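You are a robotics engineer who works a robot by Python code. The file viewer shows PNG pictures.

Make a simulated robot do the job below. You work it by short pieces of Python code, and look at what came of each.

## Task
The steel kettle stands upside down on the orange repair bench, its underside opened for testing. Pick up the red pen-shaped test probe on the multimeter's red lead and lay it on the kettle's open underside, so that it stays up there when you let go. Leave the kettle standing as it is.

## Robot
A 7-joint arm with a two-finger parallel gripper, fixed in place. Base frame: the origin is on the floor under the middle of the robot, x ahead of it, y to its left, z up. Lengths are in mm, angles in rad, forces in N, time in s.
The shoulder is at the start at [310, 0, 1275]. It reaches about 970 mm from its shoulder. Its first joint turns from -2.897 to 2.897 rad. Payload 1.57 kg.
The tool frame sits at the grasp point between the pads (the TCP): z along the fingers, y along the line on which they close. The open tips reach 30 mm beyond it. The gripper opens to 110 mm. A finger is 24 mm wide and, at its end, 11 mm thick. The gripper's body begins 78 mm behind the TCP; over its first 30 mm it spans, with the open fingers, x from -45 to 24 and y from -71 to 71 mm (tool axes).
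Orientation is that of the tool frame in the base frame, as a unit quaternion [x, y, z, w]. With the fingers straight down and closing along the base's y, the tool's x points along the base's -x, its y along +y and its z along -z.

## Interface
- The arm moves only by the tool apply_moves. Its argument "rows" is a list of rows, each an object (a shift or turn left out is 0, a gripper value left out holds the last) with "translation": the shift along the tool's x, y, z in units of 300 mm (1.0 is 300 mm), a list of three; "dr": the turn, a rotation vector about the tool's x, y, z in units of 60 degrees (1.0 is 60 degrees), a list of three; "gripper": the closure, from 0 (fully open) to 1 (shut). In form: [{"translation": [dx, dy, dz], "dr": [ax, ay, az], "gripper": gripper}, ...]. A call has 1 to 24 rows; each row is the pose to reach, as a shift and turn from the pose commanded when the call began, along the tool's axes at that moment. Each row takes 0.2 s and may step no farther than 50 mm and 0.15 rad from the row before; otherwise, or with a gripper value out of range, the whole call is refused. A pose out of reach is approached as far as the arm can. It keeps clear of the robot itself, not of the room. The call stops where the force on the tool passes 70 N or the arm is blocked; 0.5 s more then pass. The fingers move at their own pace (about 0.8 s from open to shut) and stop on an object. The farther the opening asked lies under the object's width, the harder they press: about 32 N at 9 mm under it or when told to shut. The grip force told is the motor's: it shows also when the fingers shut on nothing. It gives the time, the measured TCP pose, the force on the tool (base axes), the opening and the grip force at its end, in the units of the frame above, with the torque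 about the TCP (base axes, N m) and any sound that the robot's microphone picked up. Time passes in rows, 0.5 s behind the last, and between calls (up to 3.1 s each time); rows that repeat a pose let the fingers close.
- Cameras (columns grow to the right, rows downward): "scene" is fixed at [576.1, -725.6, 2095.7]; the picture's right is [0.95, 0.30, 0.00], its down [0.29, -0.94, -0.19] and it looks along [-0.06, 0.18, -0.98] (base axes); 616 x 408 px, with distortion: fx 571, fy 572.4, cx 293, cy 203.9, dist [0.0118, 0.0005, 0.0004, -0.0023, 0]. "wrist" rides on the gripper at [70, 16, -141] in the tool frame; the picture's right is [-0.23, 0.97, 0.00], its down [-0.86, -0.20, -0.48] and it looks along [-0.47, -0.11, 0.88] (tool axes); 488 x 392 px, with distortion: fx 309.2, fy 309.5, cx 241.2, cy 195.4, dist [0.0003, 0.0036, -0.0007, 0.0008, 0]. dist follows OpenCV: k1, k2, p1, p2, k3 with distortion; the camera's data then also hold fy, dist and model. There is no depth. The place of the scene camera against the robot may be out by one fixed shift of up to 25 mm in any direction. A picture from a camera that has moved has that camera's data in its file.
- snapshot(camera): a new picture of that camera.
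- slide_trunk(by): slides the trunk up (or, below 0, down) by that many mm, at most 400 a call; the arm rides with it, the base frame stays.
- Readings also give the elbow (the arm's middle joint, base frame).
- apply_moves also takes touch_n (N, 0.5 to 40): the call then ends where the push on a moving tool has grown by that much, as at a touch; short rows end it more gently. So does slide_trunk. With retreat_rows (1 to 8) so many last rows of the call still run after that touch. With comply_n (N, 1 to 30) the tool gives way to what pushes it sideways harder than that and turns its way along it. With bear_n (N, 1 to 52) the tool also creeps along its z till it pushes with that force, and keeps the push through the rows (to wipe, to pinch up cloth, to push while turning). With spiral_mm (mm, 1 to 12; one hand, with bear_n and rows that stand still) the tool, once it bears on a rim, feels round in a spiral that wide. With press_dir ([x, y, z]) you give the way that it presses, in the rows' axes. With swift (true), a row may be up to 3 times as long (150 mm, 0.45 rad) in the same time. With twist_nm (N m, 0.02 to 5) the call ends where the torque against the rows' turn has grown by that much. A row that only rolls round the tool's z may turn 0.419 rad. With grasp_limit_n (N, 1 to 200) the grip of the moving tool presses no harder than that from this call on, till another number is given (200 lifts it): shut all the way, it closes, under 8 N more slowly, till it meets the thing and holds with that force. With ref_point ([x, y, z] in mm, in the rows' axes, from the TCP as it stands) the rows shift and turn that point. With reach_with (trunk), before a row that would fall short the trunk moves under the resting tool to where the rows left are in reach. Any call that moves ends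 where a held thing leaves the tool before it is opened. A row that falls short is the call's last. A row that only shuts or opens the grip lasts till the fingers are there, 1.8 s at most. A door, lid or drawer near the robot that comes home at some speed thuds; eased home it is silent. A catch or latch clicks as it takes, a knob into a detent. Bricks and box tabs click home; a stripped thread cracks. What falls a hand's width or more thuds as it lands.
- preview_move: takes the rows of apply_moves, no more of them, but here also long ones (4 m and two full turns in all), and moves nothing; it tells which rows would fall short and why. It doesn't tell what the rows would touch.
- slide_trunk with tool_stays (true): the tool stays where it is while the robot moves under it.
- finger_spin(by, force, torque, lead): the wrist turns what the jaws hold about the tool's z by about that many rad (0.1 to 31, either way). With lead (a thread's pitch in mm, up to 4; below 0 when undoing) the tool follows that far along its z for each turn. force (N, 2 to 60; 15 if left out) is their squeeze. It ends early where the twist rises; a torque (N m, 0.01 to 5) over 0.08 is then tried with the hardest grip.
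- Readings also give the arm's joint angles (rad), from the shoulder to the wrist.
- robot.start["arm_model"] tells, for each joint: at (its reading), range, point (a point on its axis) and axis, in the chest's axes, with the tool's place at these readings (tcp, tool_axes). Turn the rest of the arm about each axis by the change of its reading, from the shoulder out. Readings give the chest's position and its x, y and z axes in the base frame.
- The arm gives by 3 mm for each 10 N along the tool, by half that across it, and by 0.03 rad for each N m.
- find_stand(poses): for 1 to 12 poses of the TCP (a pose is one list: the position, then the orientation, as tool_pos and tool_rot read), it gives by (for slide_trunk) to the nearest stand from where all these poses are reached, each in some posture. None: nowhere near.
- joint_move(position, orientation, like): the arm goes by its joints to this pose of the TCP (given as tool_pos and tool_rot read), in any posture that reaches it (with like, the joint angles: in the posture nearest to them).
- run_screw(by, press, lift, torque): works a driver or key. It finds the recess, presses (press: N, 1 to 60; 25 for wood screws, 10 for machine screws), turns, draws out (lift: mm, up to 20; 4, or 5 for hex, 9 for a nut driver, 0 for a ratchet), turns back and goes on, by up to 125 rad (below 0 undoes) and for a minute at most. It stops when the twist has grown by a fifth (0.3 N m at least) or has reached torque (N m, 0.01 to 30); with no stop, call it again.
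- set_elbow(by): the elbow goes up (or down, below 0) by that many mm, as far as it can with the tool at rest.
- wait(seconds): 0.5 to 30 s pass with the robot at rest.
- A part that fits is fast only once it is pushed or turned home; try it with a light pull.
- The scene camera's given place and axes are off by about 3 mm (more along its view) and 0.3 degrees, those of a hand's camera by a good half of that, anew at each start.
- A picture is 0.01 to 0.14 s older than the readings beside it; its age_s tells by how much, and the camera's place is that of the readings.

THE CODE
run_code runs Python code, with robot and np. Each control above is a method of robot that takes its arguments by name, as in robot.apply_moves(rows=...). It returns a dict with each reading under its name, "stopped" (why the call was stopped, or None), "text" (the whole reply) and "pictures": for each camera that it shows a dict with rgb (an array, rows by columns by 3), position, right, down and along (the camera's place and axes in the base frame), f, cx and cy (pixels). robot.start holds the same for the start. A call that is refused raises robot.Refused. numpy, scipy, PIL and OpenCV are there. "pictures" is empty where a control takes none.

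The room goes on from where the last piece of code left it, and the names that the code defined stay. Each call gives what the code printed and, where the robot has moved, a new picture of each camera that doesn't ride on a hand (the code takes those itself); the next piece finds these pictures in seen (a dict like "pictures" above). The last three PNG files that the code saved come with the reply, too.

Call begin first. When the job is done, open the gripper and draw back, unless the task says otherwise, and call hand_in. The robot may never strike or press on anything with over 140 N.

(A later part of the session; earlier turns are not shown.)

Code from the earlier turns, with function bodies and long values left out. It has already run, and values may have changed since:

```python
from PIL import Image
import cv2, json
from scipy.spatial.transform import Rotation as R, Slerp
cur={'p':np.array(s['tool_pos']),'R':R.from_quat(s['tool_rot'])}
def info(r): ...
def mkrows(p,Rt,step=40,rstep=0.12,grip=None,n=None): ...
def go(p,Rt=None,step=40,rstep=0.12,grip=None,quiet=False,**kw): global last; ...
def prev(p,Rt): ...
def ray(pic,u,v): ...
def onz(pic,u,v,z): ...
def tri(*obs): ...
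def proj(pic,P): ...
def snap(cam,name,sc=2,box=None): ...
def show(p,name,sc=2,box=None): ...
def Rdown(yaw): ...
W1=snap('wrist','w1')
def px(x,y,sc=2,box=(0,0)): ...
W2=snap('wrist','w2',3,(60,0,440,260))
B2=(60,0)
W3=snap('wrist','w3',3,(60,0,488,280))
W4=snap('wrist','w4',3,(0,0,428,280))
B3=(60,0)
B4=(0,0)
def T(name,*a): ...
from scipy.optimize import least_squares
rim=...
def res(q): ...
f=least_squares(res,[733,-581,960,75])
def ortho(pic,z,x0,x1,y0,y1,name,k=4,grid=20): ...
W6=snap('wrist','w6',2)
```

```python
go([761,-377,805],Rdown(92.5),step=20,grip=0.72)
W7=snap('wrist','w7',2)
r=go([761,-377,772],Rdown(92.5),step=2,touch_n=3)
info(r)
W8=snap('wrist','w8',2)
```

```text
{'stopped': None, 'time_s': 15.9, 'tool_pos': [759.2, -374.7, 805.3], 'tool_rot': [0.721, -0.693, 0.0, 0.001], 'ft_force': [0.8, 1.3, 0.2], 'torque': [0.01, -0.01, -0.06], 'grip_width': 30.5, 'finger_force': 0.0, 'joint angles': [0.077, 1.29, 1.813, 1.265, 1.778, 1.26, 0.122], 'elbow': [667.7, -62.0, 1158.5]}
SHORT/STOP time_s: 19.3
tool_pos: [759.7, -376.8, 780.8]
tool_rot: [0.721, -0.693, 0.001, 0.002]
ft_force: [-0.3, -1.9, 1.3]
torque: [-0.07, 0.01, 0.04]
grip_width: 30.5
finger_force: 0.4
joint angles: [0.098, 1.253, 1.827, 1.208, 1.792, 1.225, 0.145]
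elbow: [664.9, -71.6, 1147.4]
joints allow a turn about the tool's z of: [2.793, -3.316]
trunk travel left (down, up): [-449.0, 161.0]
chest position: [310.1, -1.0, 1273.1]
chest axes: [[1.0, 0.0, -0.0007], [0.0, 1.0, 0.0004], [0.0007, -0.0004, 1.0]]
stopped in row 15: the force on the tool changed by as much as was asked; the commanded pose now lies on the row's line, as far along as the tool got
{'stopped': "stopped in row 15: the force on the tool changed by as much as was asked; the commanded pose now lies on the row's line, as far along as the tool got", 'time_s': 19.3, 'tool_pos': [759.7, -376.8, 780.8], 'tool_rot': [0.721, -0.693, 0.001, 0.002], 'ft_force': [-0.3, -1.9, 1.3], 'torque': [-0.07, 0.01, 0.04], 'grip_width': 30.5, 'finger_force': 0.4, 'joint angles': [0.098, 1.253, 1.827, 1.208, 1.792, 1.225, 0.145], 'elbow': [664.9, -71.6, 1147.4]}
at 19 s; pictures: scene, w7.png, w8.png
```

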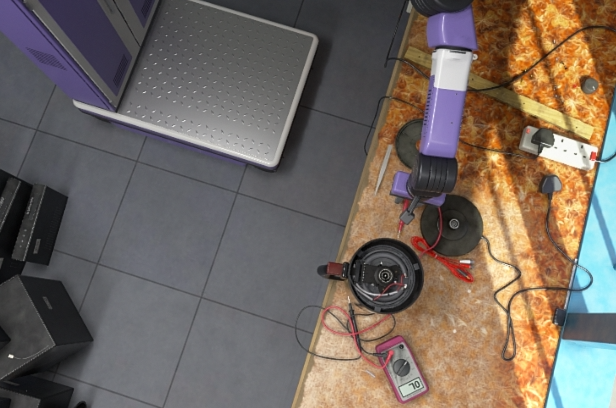

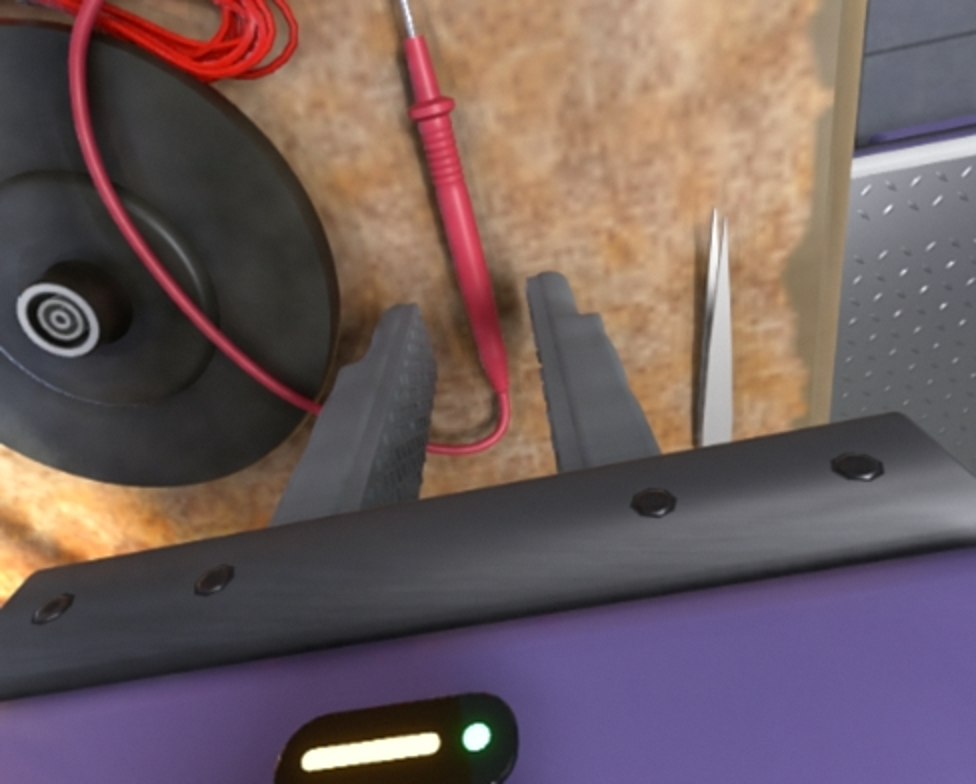

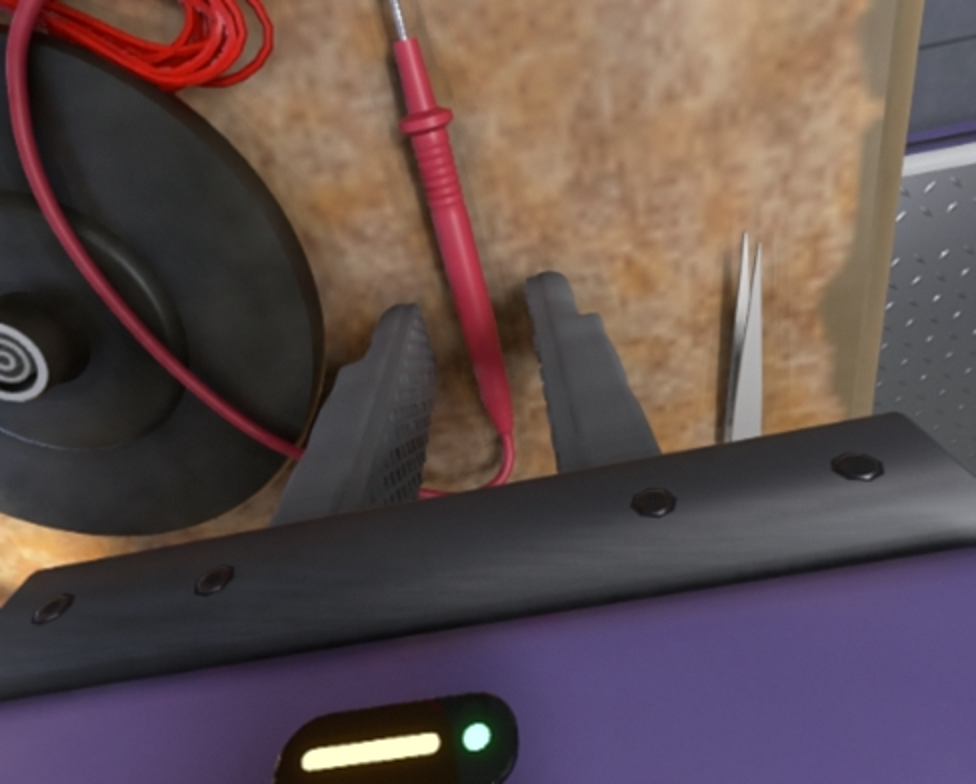

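```python
go([760.5,-377,781.3],Rdown(92.5),step=2)
r=robot.apply_moves(rows=[{'gripper':1.0}]*3,grasp_limit_n=15); info(r)
W9=snap('wrist','w9',2)
r=go([760.5,-377,806],Rdown(92.5),step=5)
W10=snap('wrist','w10',2)
```

```text
{'stopped': None, 'time_s': 20.4, 'tool_pos': [760.2, -376.7, 780.9], 'tool_rot': [0.725, -0.689, -0.003, -0.002], 'ft_force': [0.8, 0.6, 0.1], 'torque': [-0.01, -0.02, 0.01], 'grip_width': 30.5, 'finger_force': 0.5, 'joint angles': [0.105, 1.255, 1.827, 1.197, 1.787, 1.234, 0.14], 'elbow': [663.7, -75.5, 1149.1]}
{'stopped': None, 'time_s': 22.6, 'tool_pos': [759.9, -377.2, 780.9], 'tool_rot': [0.723, -0.691, -0.001, -0.001], 'ft_force': [-1.1, 0.6, 1.8], 'torque': [0.04, 0.02, 0.0], 'grip_width': 7.8, 'finger_force': 15.8, 'joint angles': [0.103, 1.253, 1.826, 1.197, 1.787, 1.23, 0.147], 'elbow': [663.7, -75.5, 1149.1]}
{'stopped': None, 'time_s': 24.1, 'tool_pos': [760.8, -376.4, 804.2], 'tool_rot': [0.723, -0.691, -0.001, -0.001], 'ft_force': [0.5, 0.4, 0.0], 'torque': [-0.02, -0.05, 0.01], 'grip_width': 7.9, 'finger_force': 15.5, 'joint angles': [0.086, 1.29, 1.813, 1.248, 1.77, 1.262, 0.127], 'elbow': [670.7, -69.6, 1156.8]}
at 24 s; pictures: scene, w9.png, w10.png
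```

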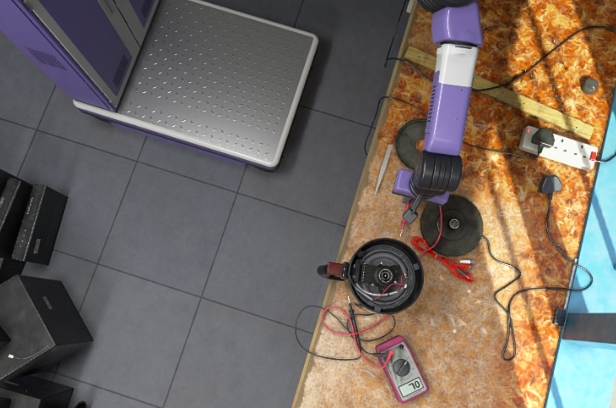

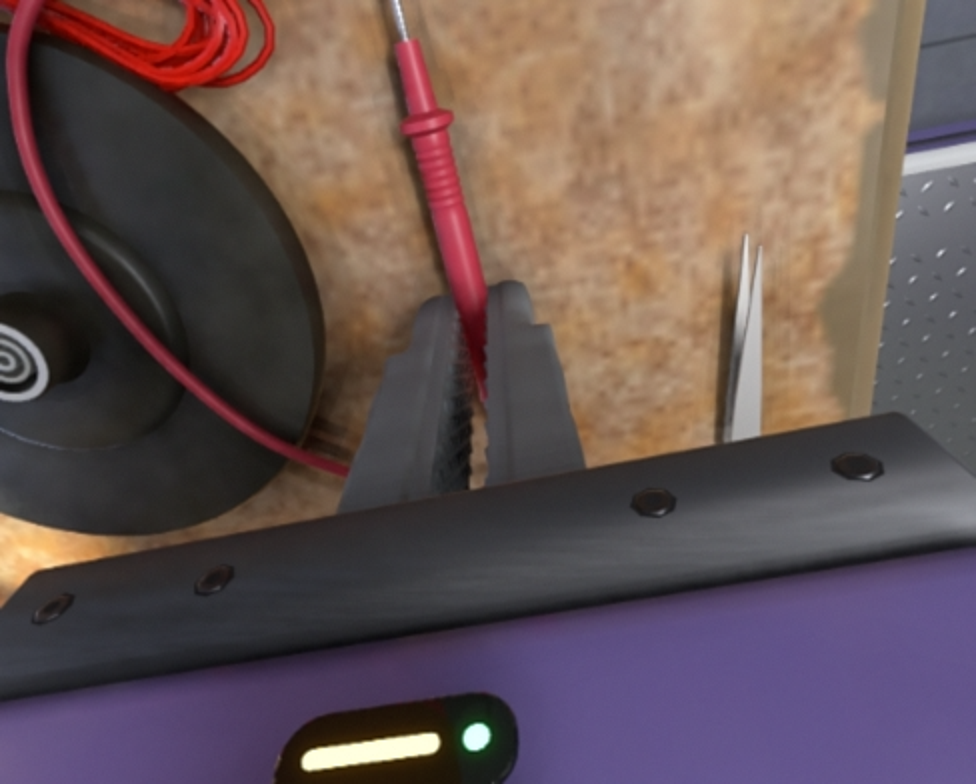

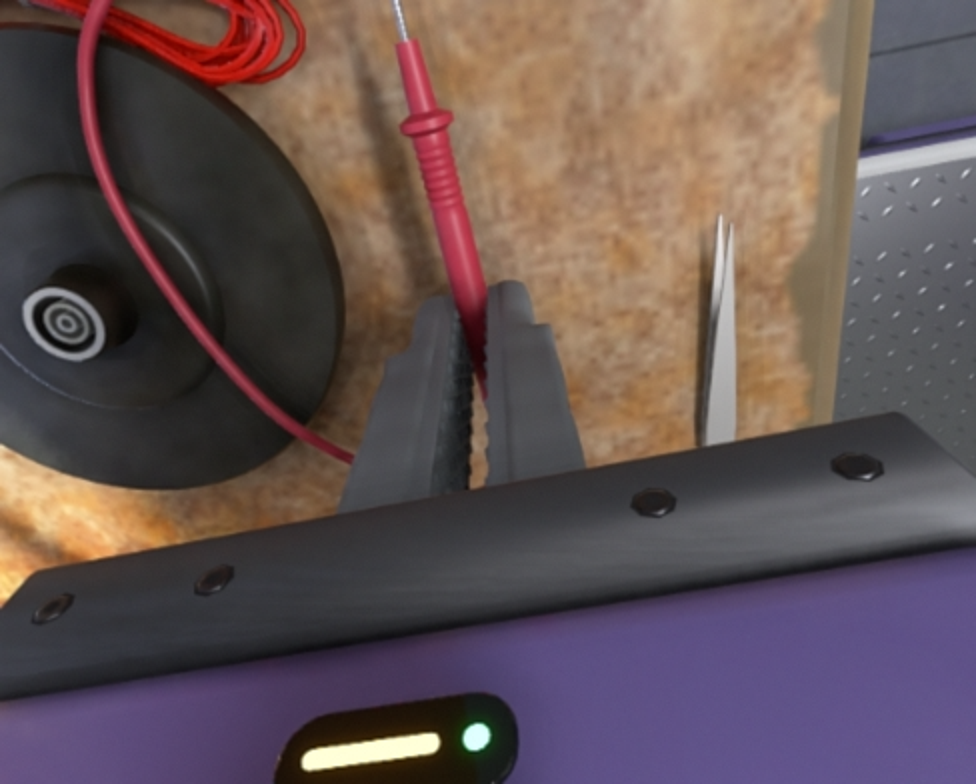

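```python
go([785,-400,900],Rdown(88),step=15)
sa=snap('scene','sa',4,(290,130,510,408))
go([815,-425,1015],Rdown(70),step=15)
W11=snap('wrist','w11',2)
sb=snap('scene','sb',4,(290,130,510,408))
```

```text
{'stopped': None, 'time_s': 25.9, 'tool_pos': [785.7, -399.7, 896.1], 'tool_rot': [-0.697, 0.717, 0.004, -0.001], 'ft_force': [-0.1, 1.3, -0.1], 'torque': [-0.03, -0.01, -0.01], 'grip_width': 7.9, 'finger_force': 15.9, 'joint angles': [0.126, 1.421, 1.726, 1.211, 1.655, 1.377, 0.243], 'elbow': [682.7, -84.4, 1212.5]}
{'stopped': None, 'time_s': 28.2, 'tool_pos': [814.6, -426.3, 1012.4], 'tool_rot': [-0.574, 0.819, 0.004, 0.001], 'ft_force': [-0.5, -0.2, -0.6], 'torque': [0.01, 0.01, 0.0], 'grip_width': 7.9, 'finger_force': 15.8, 'joint angles': [0.209, 1.576, 1.634, 1.052, 1.536, 1.525, 0.656], 'elbow': [676.6, -116.7, 1273.1]}
at 28 s; pictures: scene, sa.png, w11.png, sb.png
```

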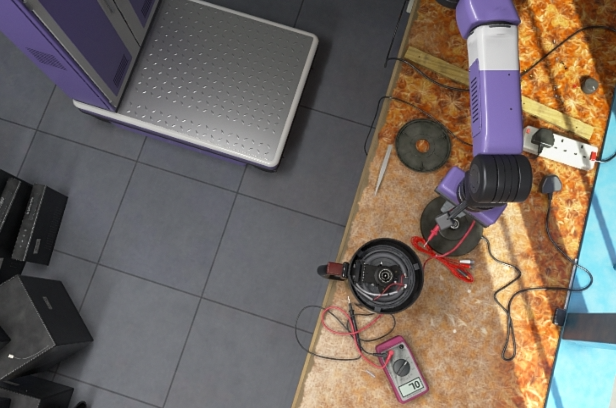

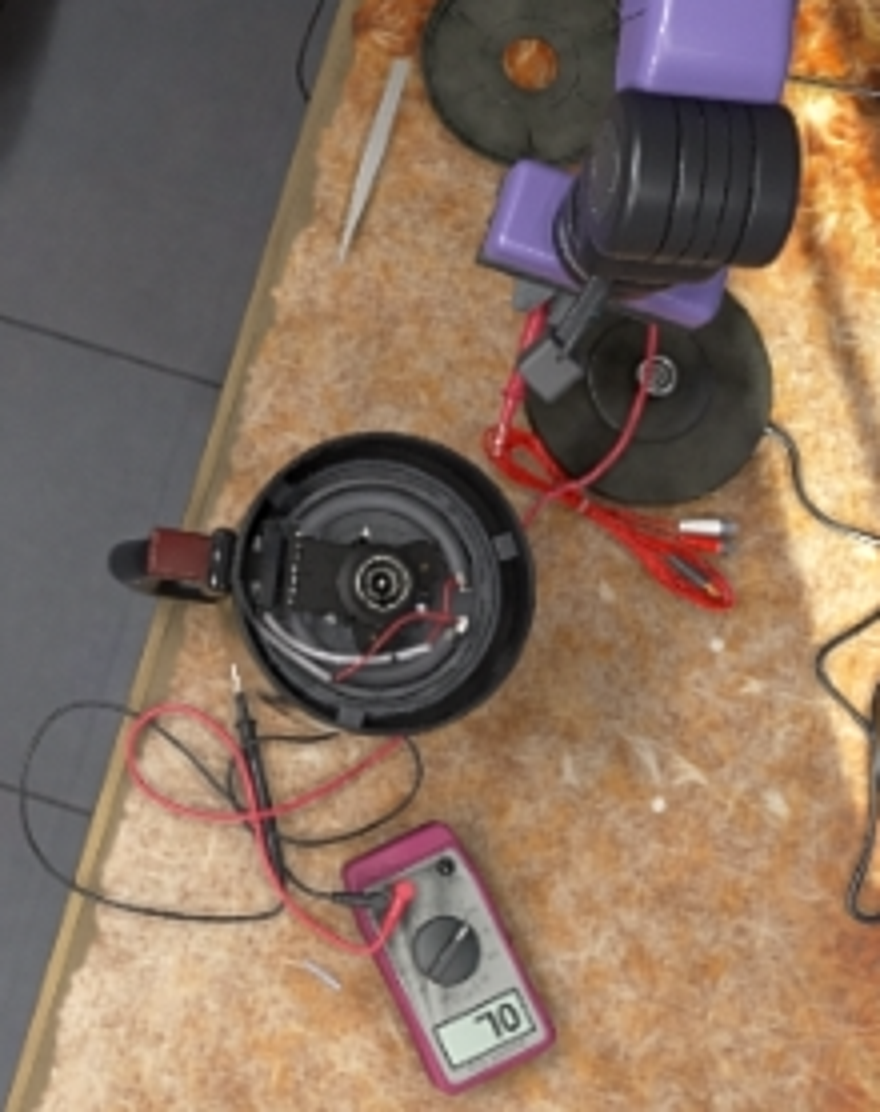

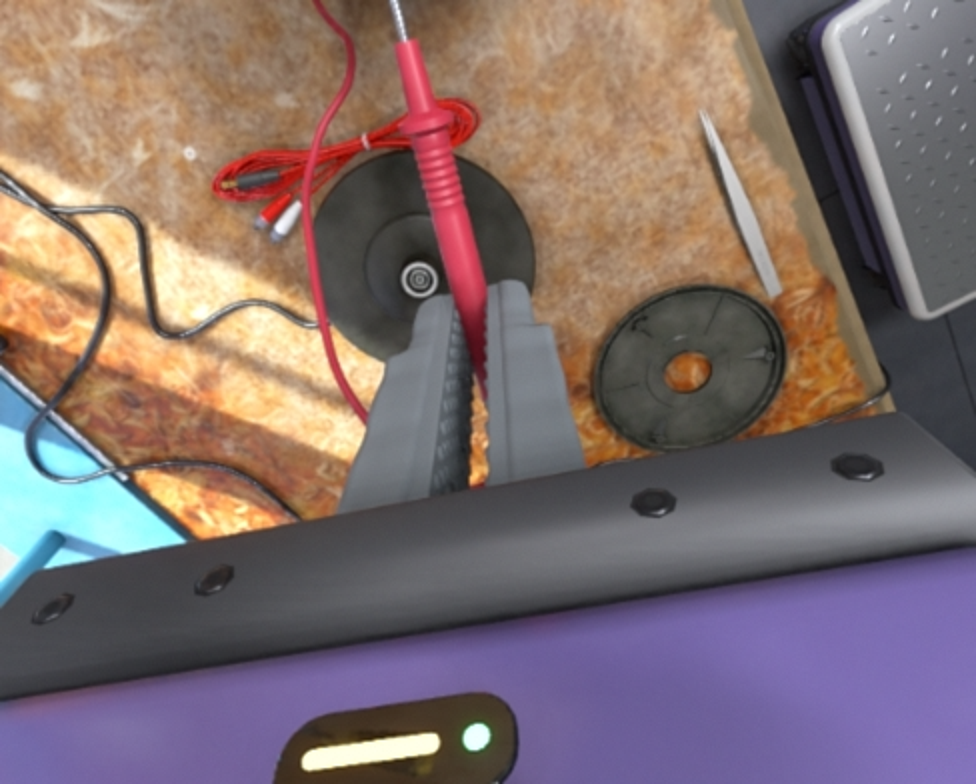

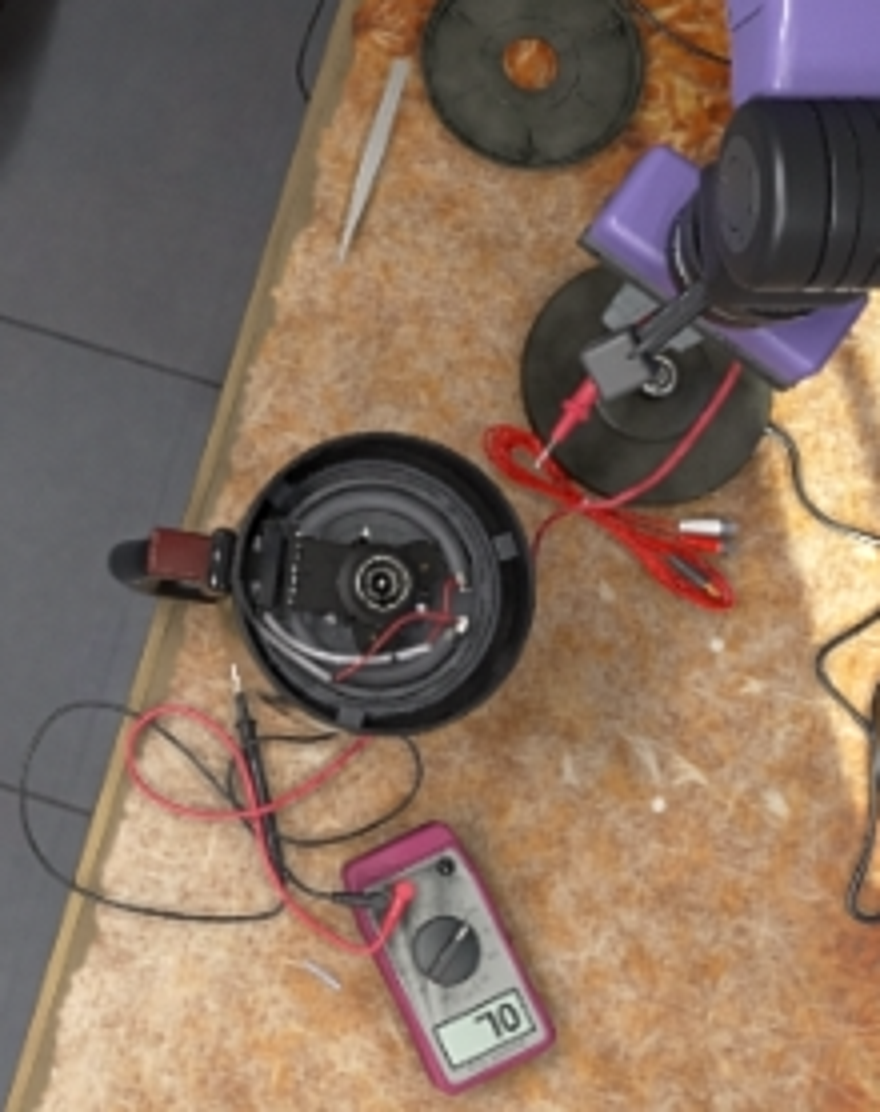

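```python
KC=np.array([732.5,-581.3])
def pose(yaw,off,along,zc,tilt):
    # grasp centre on the probe axis; off: sideways (to +x side), along: toward the rear; tilt: tip down
    a=np.radians(yaw); u=np.array([np.cos(a),np.sin(a)]); n=np.array([np.sin(a),-np.cos(a)])
    g=np.r_[KC+off*n+along*u,zc]
    Rt=Rdown(yaw)*R.from_euler('y',-tilt,degrees=True)
    return g-Rt.apply([0,0,25.5]),Rt
p,Rt=pose(68,24,30,990,0); print(p); prev(p,Rt)
p2,Rt2=pose(68,24,30,955,9); print(p2,Rt2.apply([1,0,0])); 
go(p,Rt,step=12)
W12=snap('wrist','w12',2)
sb=snap('scene','sb',4,(290,130,510,408))
```

```text
[ 765.99 -562.48 1015.5 ]
every row is in reach
[ 764.5  -566.17  980.19] [-0.37 -0.92 -0.16]
{'stopped': None, 'time_s': 31.3, 'tool_pos': [767.3, -561.2, 1013.2], 'tool_rot': [-0.561, 0.828, 0.002, 0.003], 'ft_force': [-0.8, 0.2, -0.2], 'torque': [0.0, 0.0, 0.02], 'grip_width': 7.9, 'finger_force': 15.8, 'joint angles': [0.803, 1.55, 1.6, 0.188, 1.552, 1.548, 0.96], 'elbow': [548.0, -301.3, 1265.3]}
at 31 s; pictures: scene, w12.png, sb.png
```

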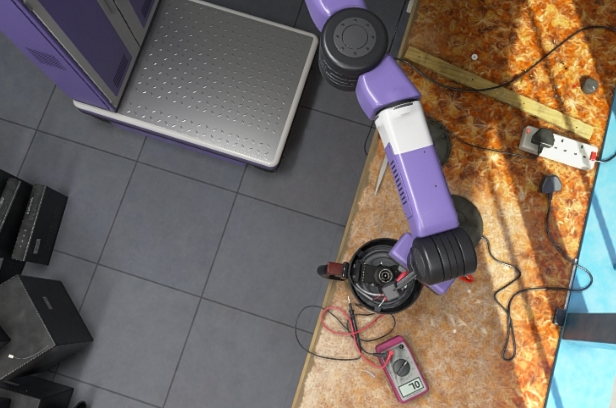

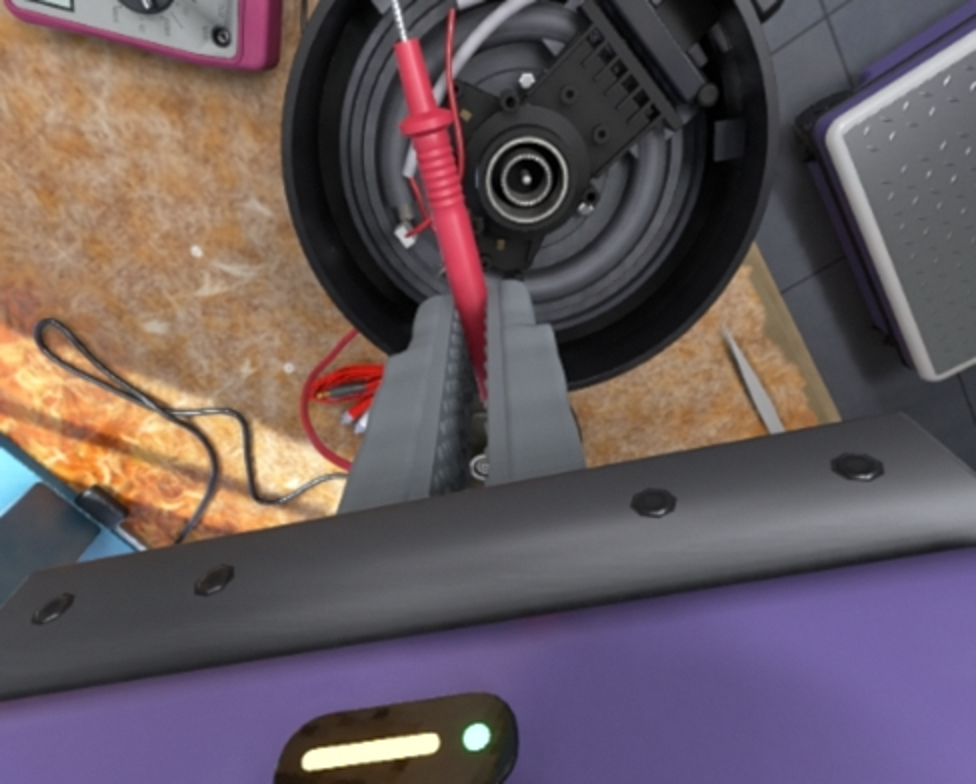

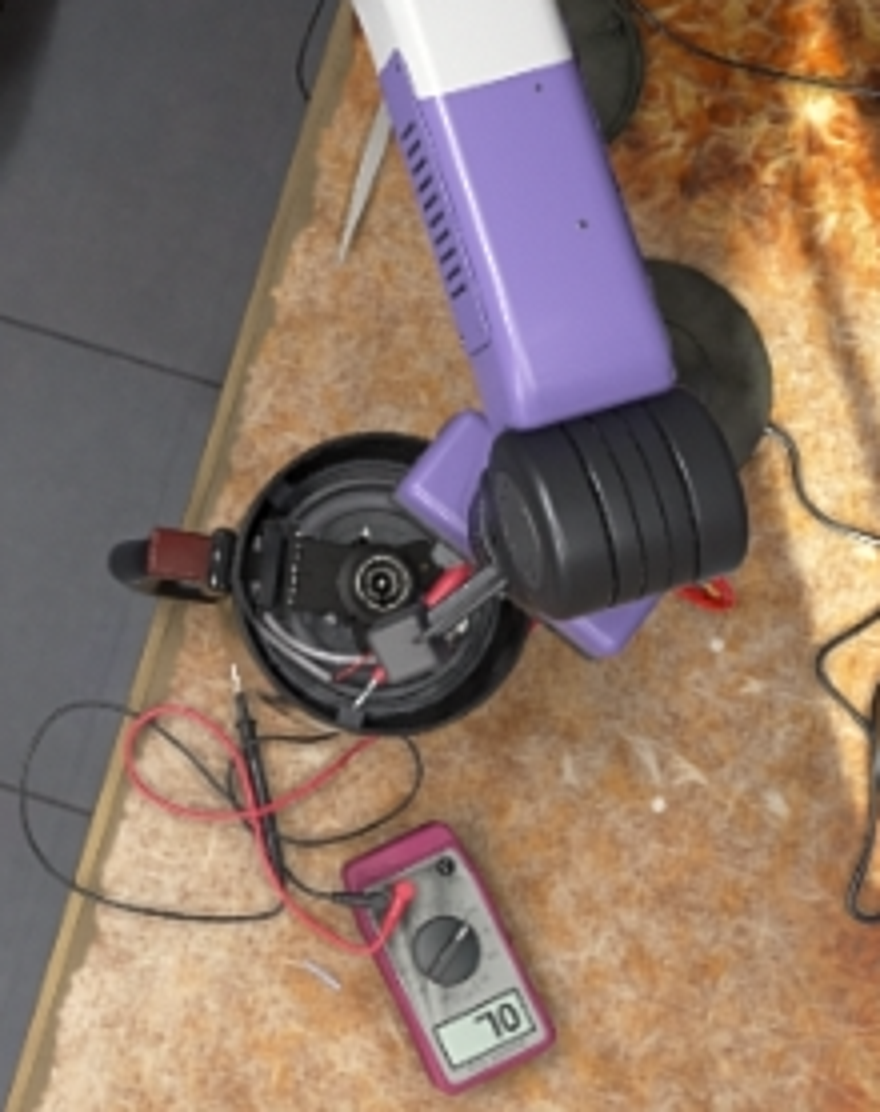

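```python
show(W12,'k12',5,(135,0,395,205))
T('conn',(W3,*px(501,368,3,B3)),(W4,*px(293,571,3,B4)),(W12,*px(527,178)))
T('lug3',(W3,*px(549,138,3,B3)),(W12,*px(727,140)))
T('term',(W3,*px(516,490,3,B3)),(W12,*px(404,236)))
Bk=(135,20)
T('gold1',(W3,*px(679,686,6,Bk)),(W12,*px(500,244)))
T('gold2',(W3,*px(419,660,6,Bk)),(W12,*px(466,116)))
T('hole1',(W3,*px(538,426,6,Bk)),(W12,*px(600,134)))
T('hole2',(W3,*px(449,467,6,Bk)),(W12,*px(569,95)))
T('wire end',(W3,*px(243,624,6,Bk)),(W12,*px(452,10)))
T('sleeve end',(W3,*px(484,801,6,Bk)),(W12,*px(409,175)))
T('post',(W3,*px(541,186,6,Bk)),(W12,*px(707,95)))
rim['W12']=(W12,None,None)
def res2(q):
    o=[]
    for key,(pic,B,pts) in rim.items():
        if key=='W12': L=[px(*p) for p in [(281,150),(290,70),(292,230),(330,305),(600,383),(680,340),(745,260),(778,150),(768,50)]]
        else: L=[px(*p,3,B) for p in pts]
        for p in L:
            P=onz(pic,*p,q[2]); o.append(np.hypot(P[0]-q[0],P[1]-q[1])-q[3])
    return o
f=least_squares(res2,[733,-581,960,75]);print(f.x,np.round(f.fun,1))
def pose(yaw,off,along,zc,tilt,roll=0):
    a=np.radians(yaw); u=np.array([np.cos(a),np.sin(a)]); n=np.array([np.sin(a),-np.cos(a)])
    g=np.r_[KC+off*n+along*u,zc]
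    Rt=Rdown(yaw)*R.from_euler('y',-tilt,degrees=True)*R.from_euler('x',roll,degrees=True)
    return g-Rt.apply([0,0,25.5]),Rt
for roll in (0,8,-8,12,-12):
    p2,Rt2=pose(68,24,30,955,9,roll); print(roll,p2,Rt2.apply([0,0,1])); prev(p2,Rt2)
```

```text
conn [ 734.08 -583.12  947.7 ] [0.51 0.9  1.2 ]
lug3 [ 674.09 -552.54  931.84] [0.9 0.9]
term [ 781.13 -589.43  935.54] [0.97 0.97]
gold1 [ 755.96 -566.09  928.89] [0.92 0.92]
gold2 [ 741.07 -608.28  929.8 ] [1.08 1.08]
hole1 [ 707.86 -578.52  932.52] [0.9 0.9]
hole2 [ 710.49 -594.27  932.73] [0.64 0.64]
wire end [ 727.4  -634.78  932.83] [0.95 0.95]
sleeve end [ 767.99 -604.28  930.54] [0.94 0.94]
post [ 674.18 -569.2   933.46] [0.88 0.88]
[ 733.96 -582.44  954.99   75.67] [-0.5  0.4 -0.6 -1.1 -0.7 -1.9 -0.6  1.   1.6  0.4  0.5 -0.6 -2.9 -2.3
 -1.2 -0.8  0.7  0.1  1.1  1.5  2.1 -2.6  0.1  1.2  3.1 -2.  -1.5  0.3
  1.2  2.3  1.   0.7  2.2  2.8 -0.1  0.  -1.  -1.8 -2.3]
0 [ 764.5  -566.17  980.19] [ 0.06  0.15 -0.99]
would fall short: row 1, 2, 3, 4, 5, 6, 7, 8 (row 1: the arm is stretched; short by 5.0 mm and 0.017 rad; no clear posture reaches the last pose from here; it does with the tool turned by [-0.192, -0.471, -0.087] rad about the base axes; with reach_with the robot looks for a place from which the rows are in reach)
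8 [ 761.22 -564.81  979.94] [ 0.19  0.09 -0.98]
every row is in reach
-8 [ 767.8  -567.47  979.94] [-0.07  0.2  -0.98]
would fall short: row 1, 2, 3, 4, 5, 6, 7, 8 (row 1: the arm is stretched; short by 5.0 mm and 0.035 rad; no clear posture reaches the last pose from here; it does with the tool turned by [-0.471, -0.209, 0.0] rad about the base axes; with reach_with the robot looks for a place from which the rows are in reach)
12 [ 759.61 -564.11  979.64] [ 0.25  0.06 -0.97]
every row is in reach
-12 [ 769.44 -568.08  979.64] [-0.14  0.22 -0.97]
would fall short: row 1, 2, 3, 4, 5, 6, 7, 8 (row 1: the arm is stretched; short by 5.0 mm and 0.035 rad; no clear posture reaches the last pose from here; with reach_with the robot looks for a place from which the rows are in reach)
at 31 s; pictures: scene, k12.png
```

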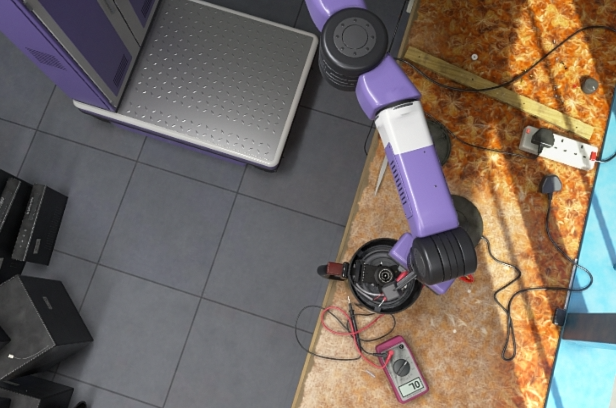

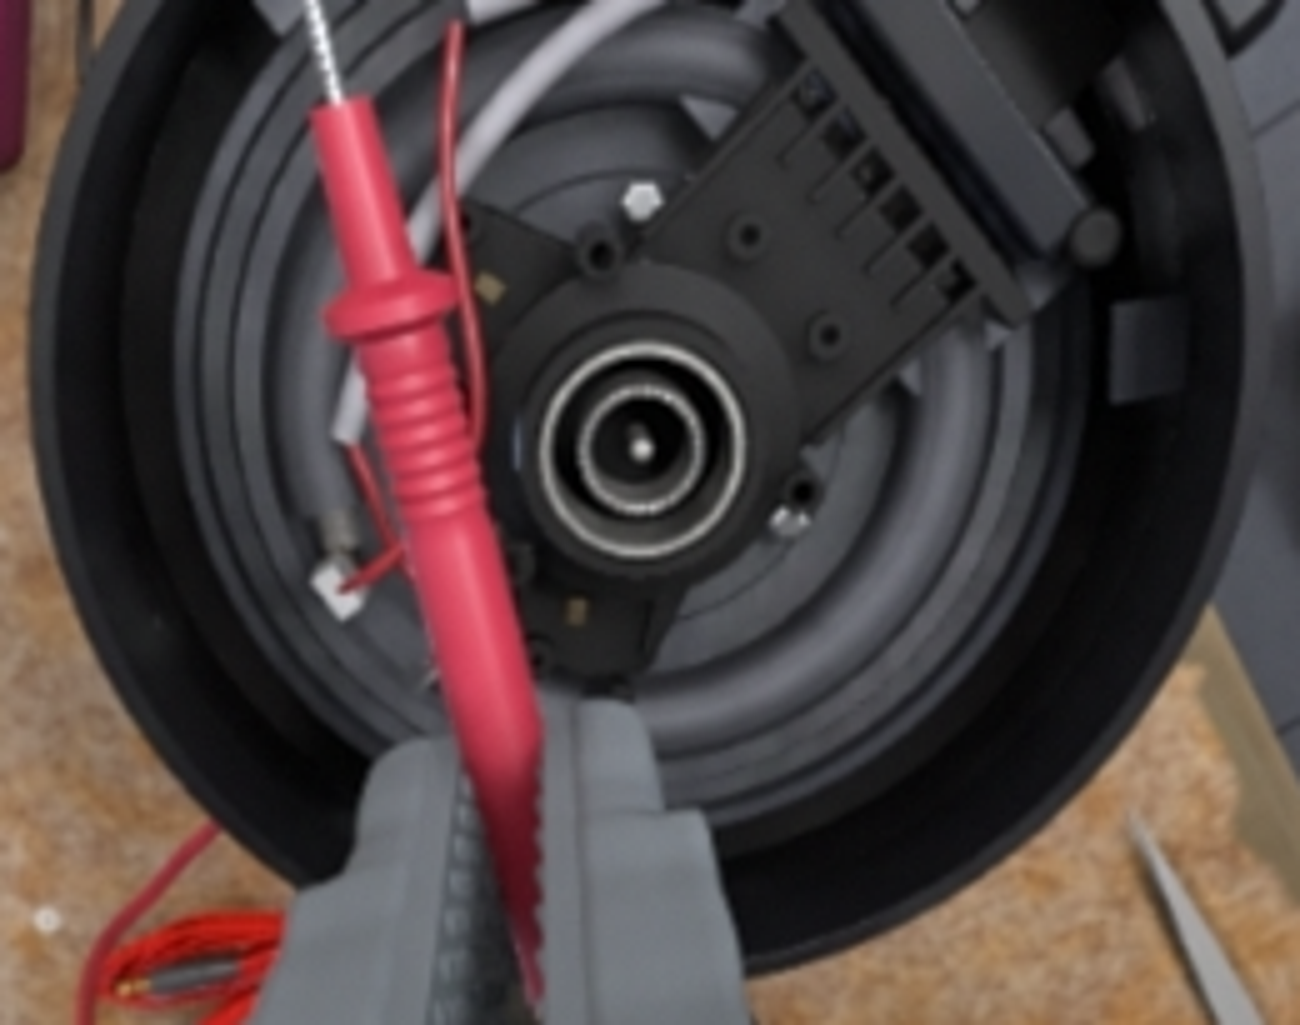

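```python
KC=np.array([734,-582.4])
p,Rt=pose(68,23,29,990,3,11); prev(p,Rt); go(p,Rt,step=8,rstep=0.05)
p,Rt=pose(68,23,29,968,10,11); prev(p,Rt); go(p,Rt,step=5,rstep=0.04)
r=robot.wait(seconds=0.6); info(r)
def probe_pts(r):
    P=np.array(r['tool_pos']);Q=R.from_quat(r['tool_rot'])
    for n,x in(('tip',92),('guard',57),('grasp',0),('rear',-36)):
        q=P+Q.apply([x,0,25.5]); print(n,q,'r=%.1f'%np.linalg.norm(q[:2]-KC))
probe_pts(r)
W13=snap('wrist','w13',2)
sb=snap('scene','sb',6,(320,200,490,370))
```

```text
every row is in reach
{'stopped': None, 'time_s': 32.9, 'tool_pos': [762.9, -563.5, 1011.1], 'tool_rot': [-0.555, 0.826, -0.063, 0.075], 'ft_force': [0.9, -0.6, 0.1], 'torque': [0.04, -0.01, -0.04], 'grip_width': 7.9, 'finger_force': 15.1, 'joint angles': [0.559, 1.623, 1.74, 0.833, 1.607, 1.426, 0.557], 'elbow': [615.6, -236.0, 1275.5]}
every row is in reach
{'stopped': None, 'time_s': 34.2, 'tool_pos': [761.1, -567.6, 991.2], 'tool_rot': [-0.548, 0.827, -0.03, 0.126], 'ft_force': [1.5, 0.6, -0.5], 'torque': [0.01, 0.03, 0.02], 'grip_width': 7.9, 'finger_force': 15.6, 'joint angles': [0.682, 1.59, 1.798, 0.653, 1.637, 1.478, 0.62], 'elbow': [582.9, -269.6, 1262.3]}
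{'stopped': None, 'time_s': 34.8, 'tool_pos': [761.3, -567.5, 991.6], 'tool_rot': [-0.548, 0.827, -0.03, 0.125], 'ft_force': [0.6, -0.3, -0.3], 'torque': [-0.01, 0.03, 0.0], 'grip_width': 7.9, 'finger_force': 15.2, 'joint angles': [0.681, 1.59, 1.798, 0.656, 1.637, 1.478, 0.62], 'elbow': [583.8, -270.7, 1261.3]}
tip [ 733.49 -649.29  950.96] r=66.9
guard [ 746.39 -617.33  957.04] r=37.1
grasp [ 767.41 -565.27  966.94] r=37.5
rear [ 780.68 -532.4   973.2 ] r=68.4
at 35 s; pictures: scene, w13.png, sb.png
```

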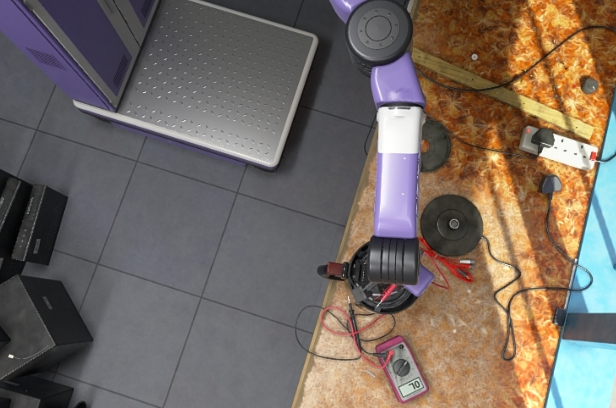

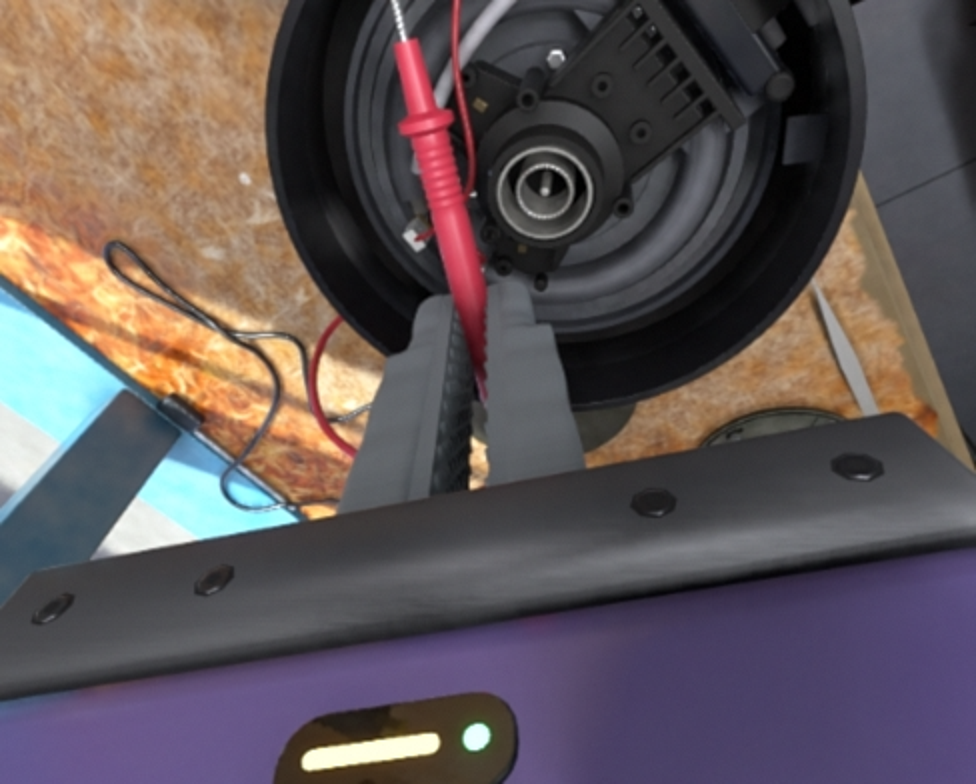

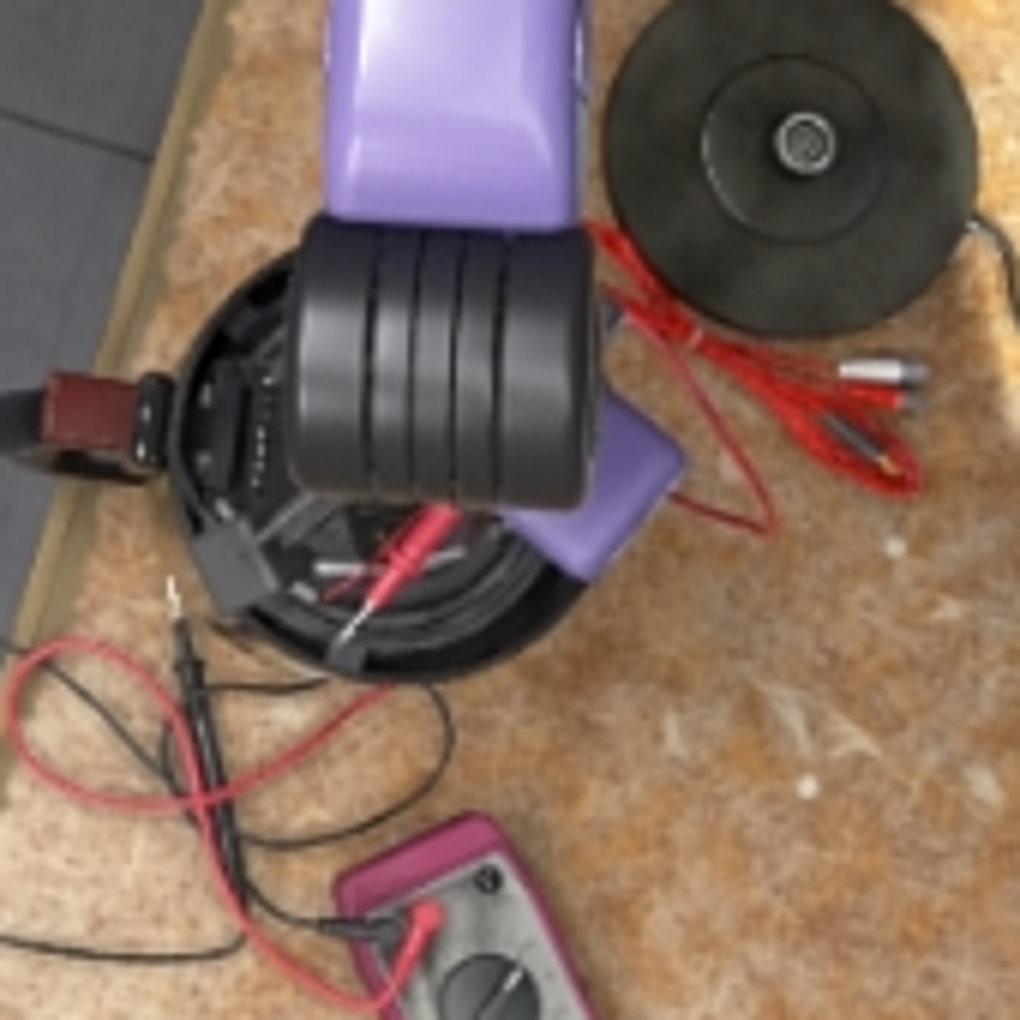

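```python
p,Rt=pose(68,22.5,29,950,10,11)
r=go(p,Rt,step=1,touch_n=2.5)
r=robot.wait(seconds=0.6); info(r); probe_pts(r)
W14=snap('wrist','w14',2)
sb=snap('scene','sb',6,(320,200,490,370))
```

```text
SHORT/STOP time_s: 38.8
tool_pos: [761.6, -565.8, 974.7]
tool_rot: [-0.548, 0.827, -0.031, 0.126]
ft_force: [0.8, -0.1, -0.7]
torque: [0.02, 0.02, 0.02]
grip_width: 7.9
finger_force: 15.0
joint angles: [0.684, 1.569, 1.805, 0.646, 1.644, 1.457, 0.618]
elbow: [582.4, -269.4, 1254.1]
joints allow a turn about the tool's z of: [2.269, -3.665]
trunk travel left (down, up): [-438.0, 172.0]
chest position: [310.3, -0.5, 1260.9]
chest axes: [[1.0, 0.0, -0.0006], [0.0, 1.0, 0.0009], [0.0006, -0.0009, 1.0]]
stopped in row 17: the force on the tool changed by as much as was asked; the commanded pose now lies on the row's line, as far along as the tool got
{'stopped': None, 'time_s': 39.4, 'tool_pos': [761.6, -565.8, 974.7], 'tool_rot': [-0.548, 0.827, -0.031, 0.126], 'ft_force': [-0.3, 0.5, 0.3], 'torque': [-0.02, -0.03, 0.05], 'grip_width': 7.9, 'finger_force': 15.6, 'joint angles': [0.684, 1.569, 1.805, 0.646, 1.644, 1.457, 0.62], 'elbow': [582.4, -269.4, 1254.1]}
tip [ 733.89 -647.61  934.03] r=65.2
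guard [ 746.78 -615.64  940.13] r=35.6
grasp [ 767.77 -563.59  950.06] r=38.7
rear [ 781.03 -530.71  956.33] r=69.9
at 39 s; pictures: scene, w14.png, sb.png
```

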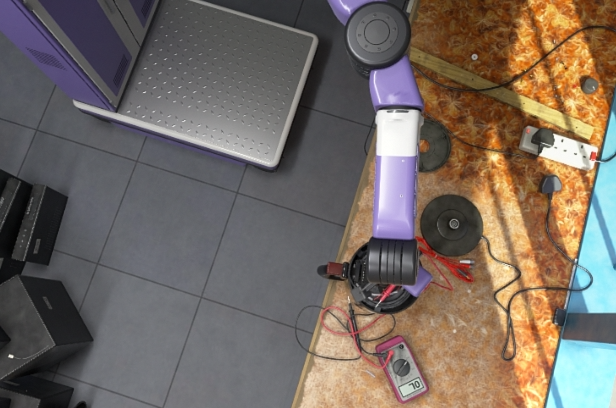

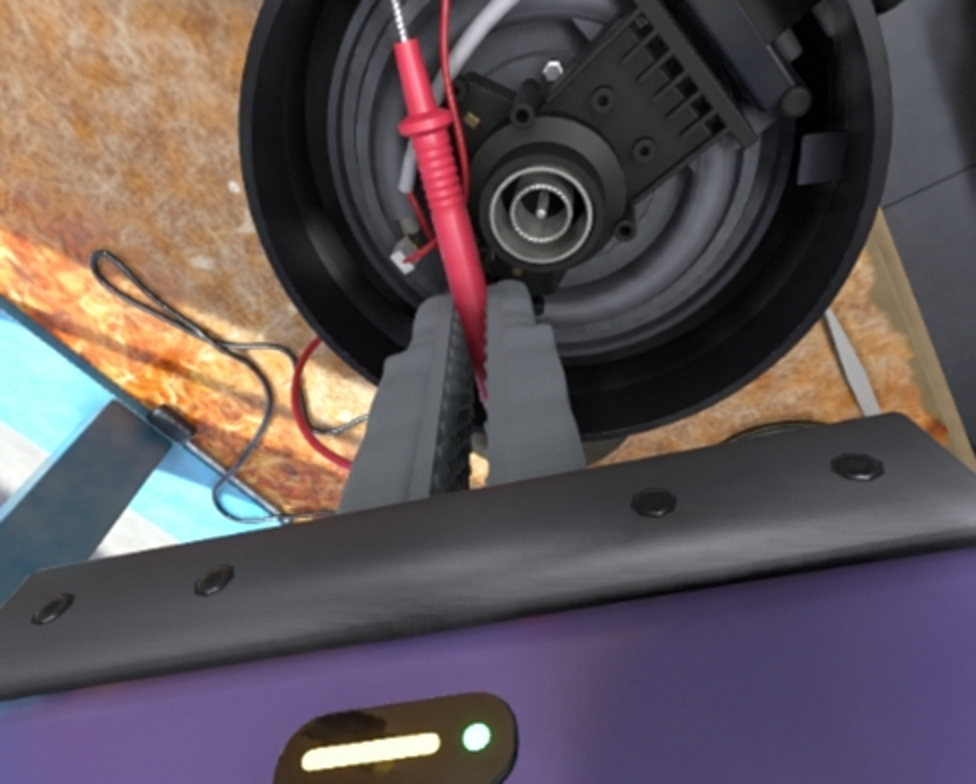

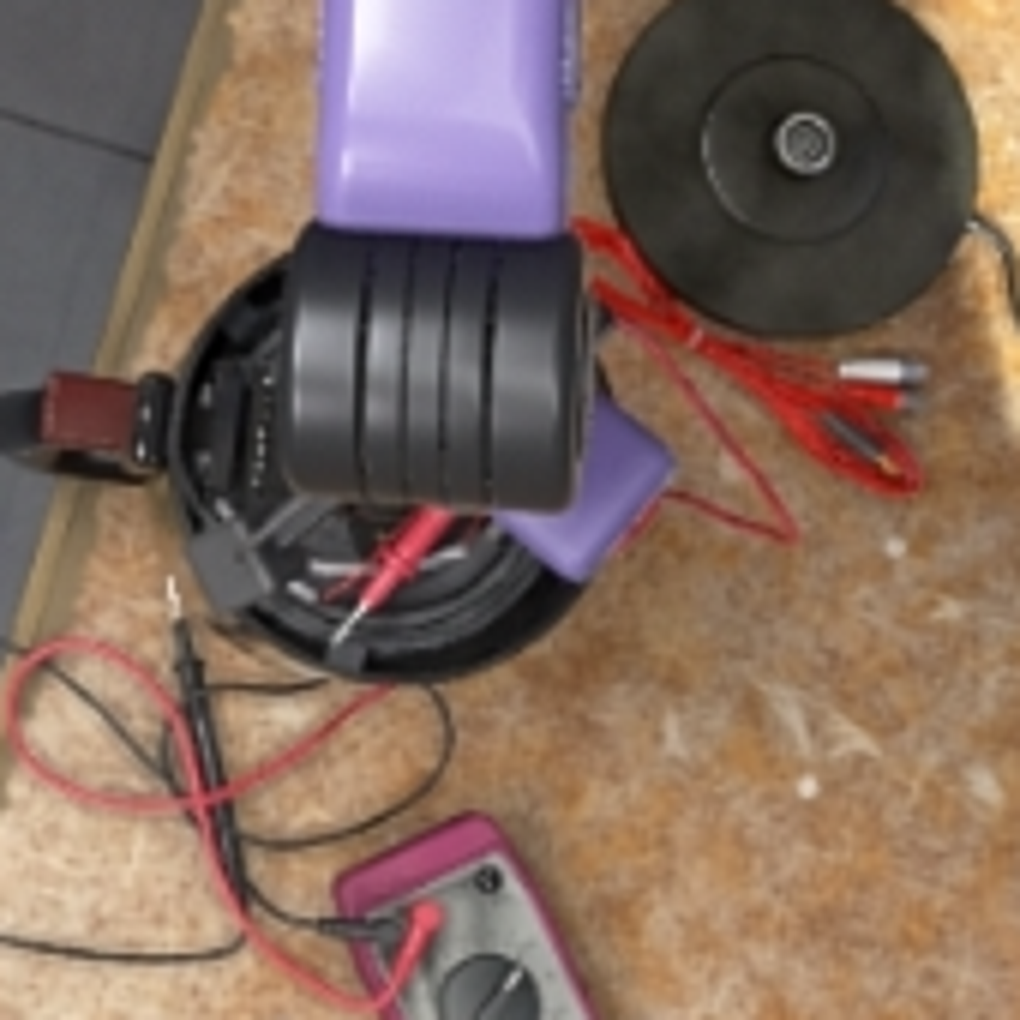

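```python
def nose(pic):
    im=pic['rgb'].astype(int); m=(im[...,0]-im[...,1]>70)&(im[...,0]>140)
    sub=m[5:60,190:216]; ys,xs=np.nonzero(sub); 
    return ys.min()+5, xs[ys<ys.min()+8].mean()+190
print(nose(W13),nose(W14))
r=go(cur['p']+[-0.3,-0.8,-3],step=0.75,touch_n=3)
r=robot.wait(seconds=1.0); info(r); probe_pts(r)
W15=snap('wrist','w15',2); print(nose(W15))
```

```text
(np.int64(20), np.float64(203.5054945054945)) (np.int64(20), np.float64(203.23863636363637))
SHORT/STOP time_s: 40.8
tool_pos: [761.5, -565.9, 974.6]
tool_rot: [-0.548, 0.827, -0.031, 0.126]
ft_force: [0.8, -0.3, 0.0]
torque: [-0.05, 0.0, 0.03]
grip_width: 7.9
finger_force: 16.0
joint angles: [0.684, 1.569, 1.805, 0.648, 1.644, 1.457, 0.618]
elbow: [582.4, -269.4, 1254.1]
joints allow a turn about the tool's z of: [2.269, -3.665]
trunk travel left (down, up): [-438.0, 172.0]
chest position: [310.3, -0.5, 1260.9]
chest axes: [[1.0, 0.0, -0.0006], [0.0, 1.0, 0.0009], [0.0006, -0.0009, 1.0]]
stopped in row 4: the force on the tool changed by as much as was asked; the commanded pose now lies on the row's line, as far along as the tool got
{'stopped': None, 'time_s': 41.8, 'tool_pos': [761.6, -565.8, 974.6], 'tool_rot': [-0.548, 0.827, -0.031, 0.126], 'ft_force': [0.0, -0.4, 0.2], 'torque': [0.02, 0.02, 0.02], 'grip_width': 7.9, 'finger_force': 15.4, 'joint angles': [0.684, 1.569, 1.805, 0.648, 1.644, 1.457, 0.62], 'elbow': [582.4, -269.4, 1254.1]}
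tip [ 733.89 -647.61  933.93] r=65.2
guard [ 746.78 -615.64  940.03] r=35.6
grasp [ 767.77 -563.59  949.96] r=38.7
rear [ 781.03 -530.71  956.23] r=69.9
(np.int64(20), np.float64(203.17241379310346))
at 42 s; pictures: scene, w15.png
```

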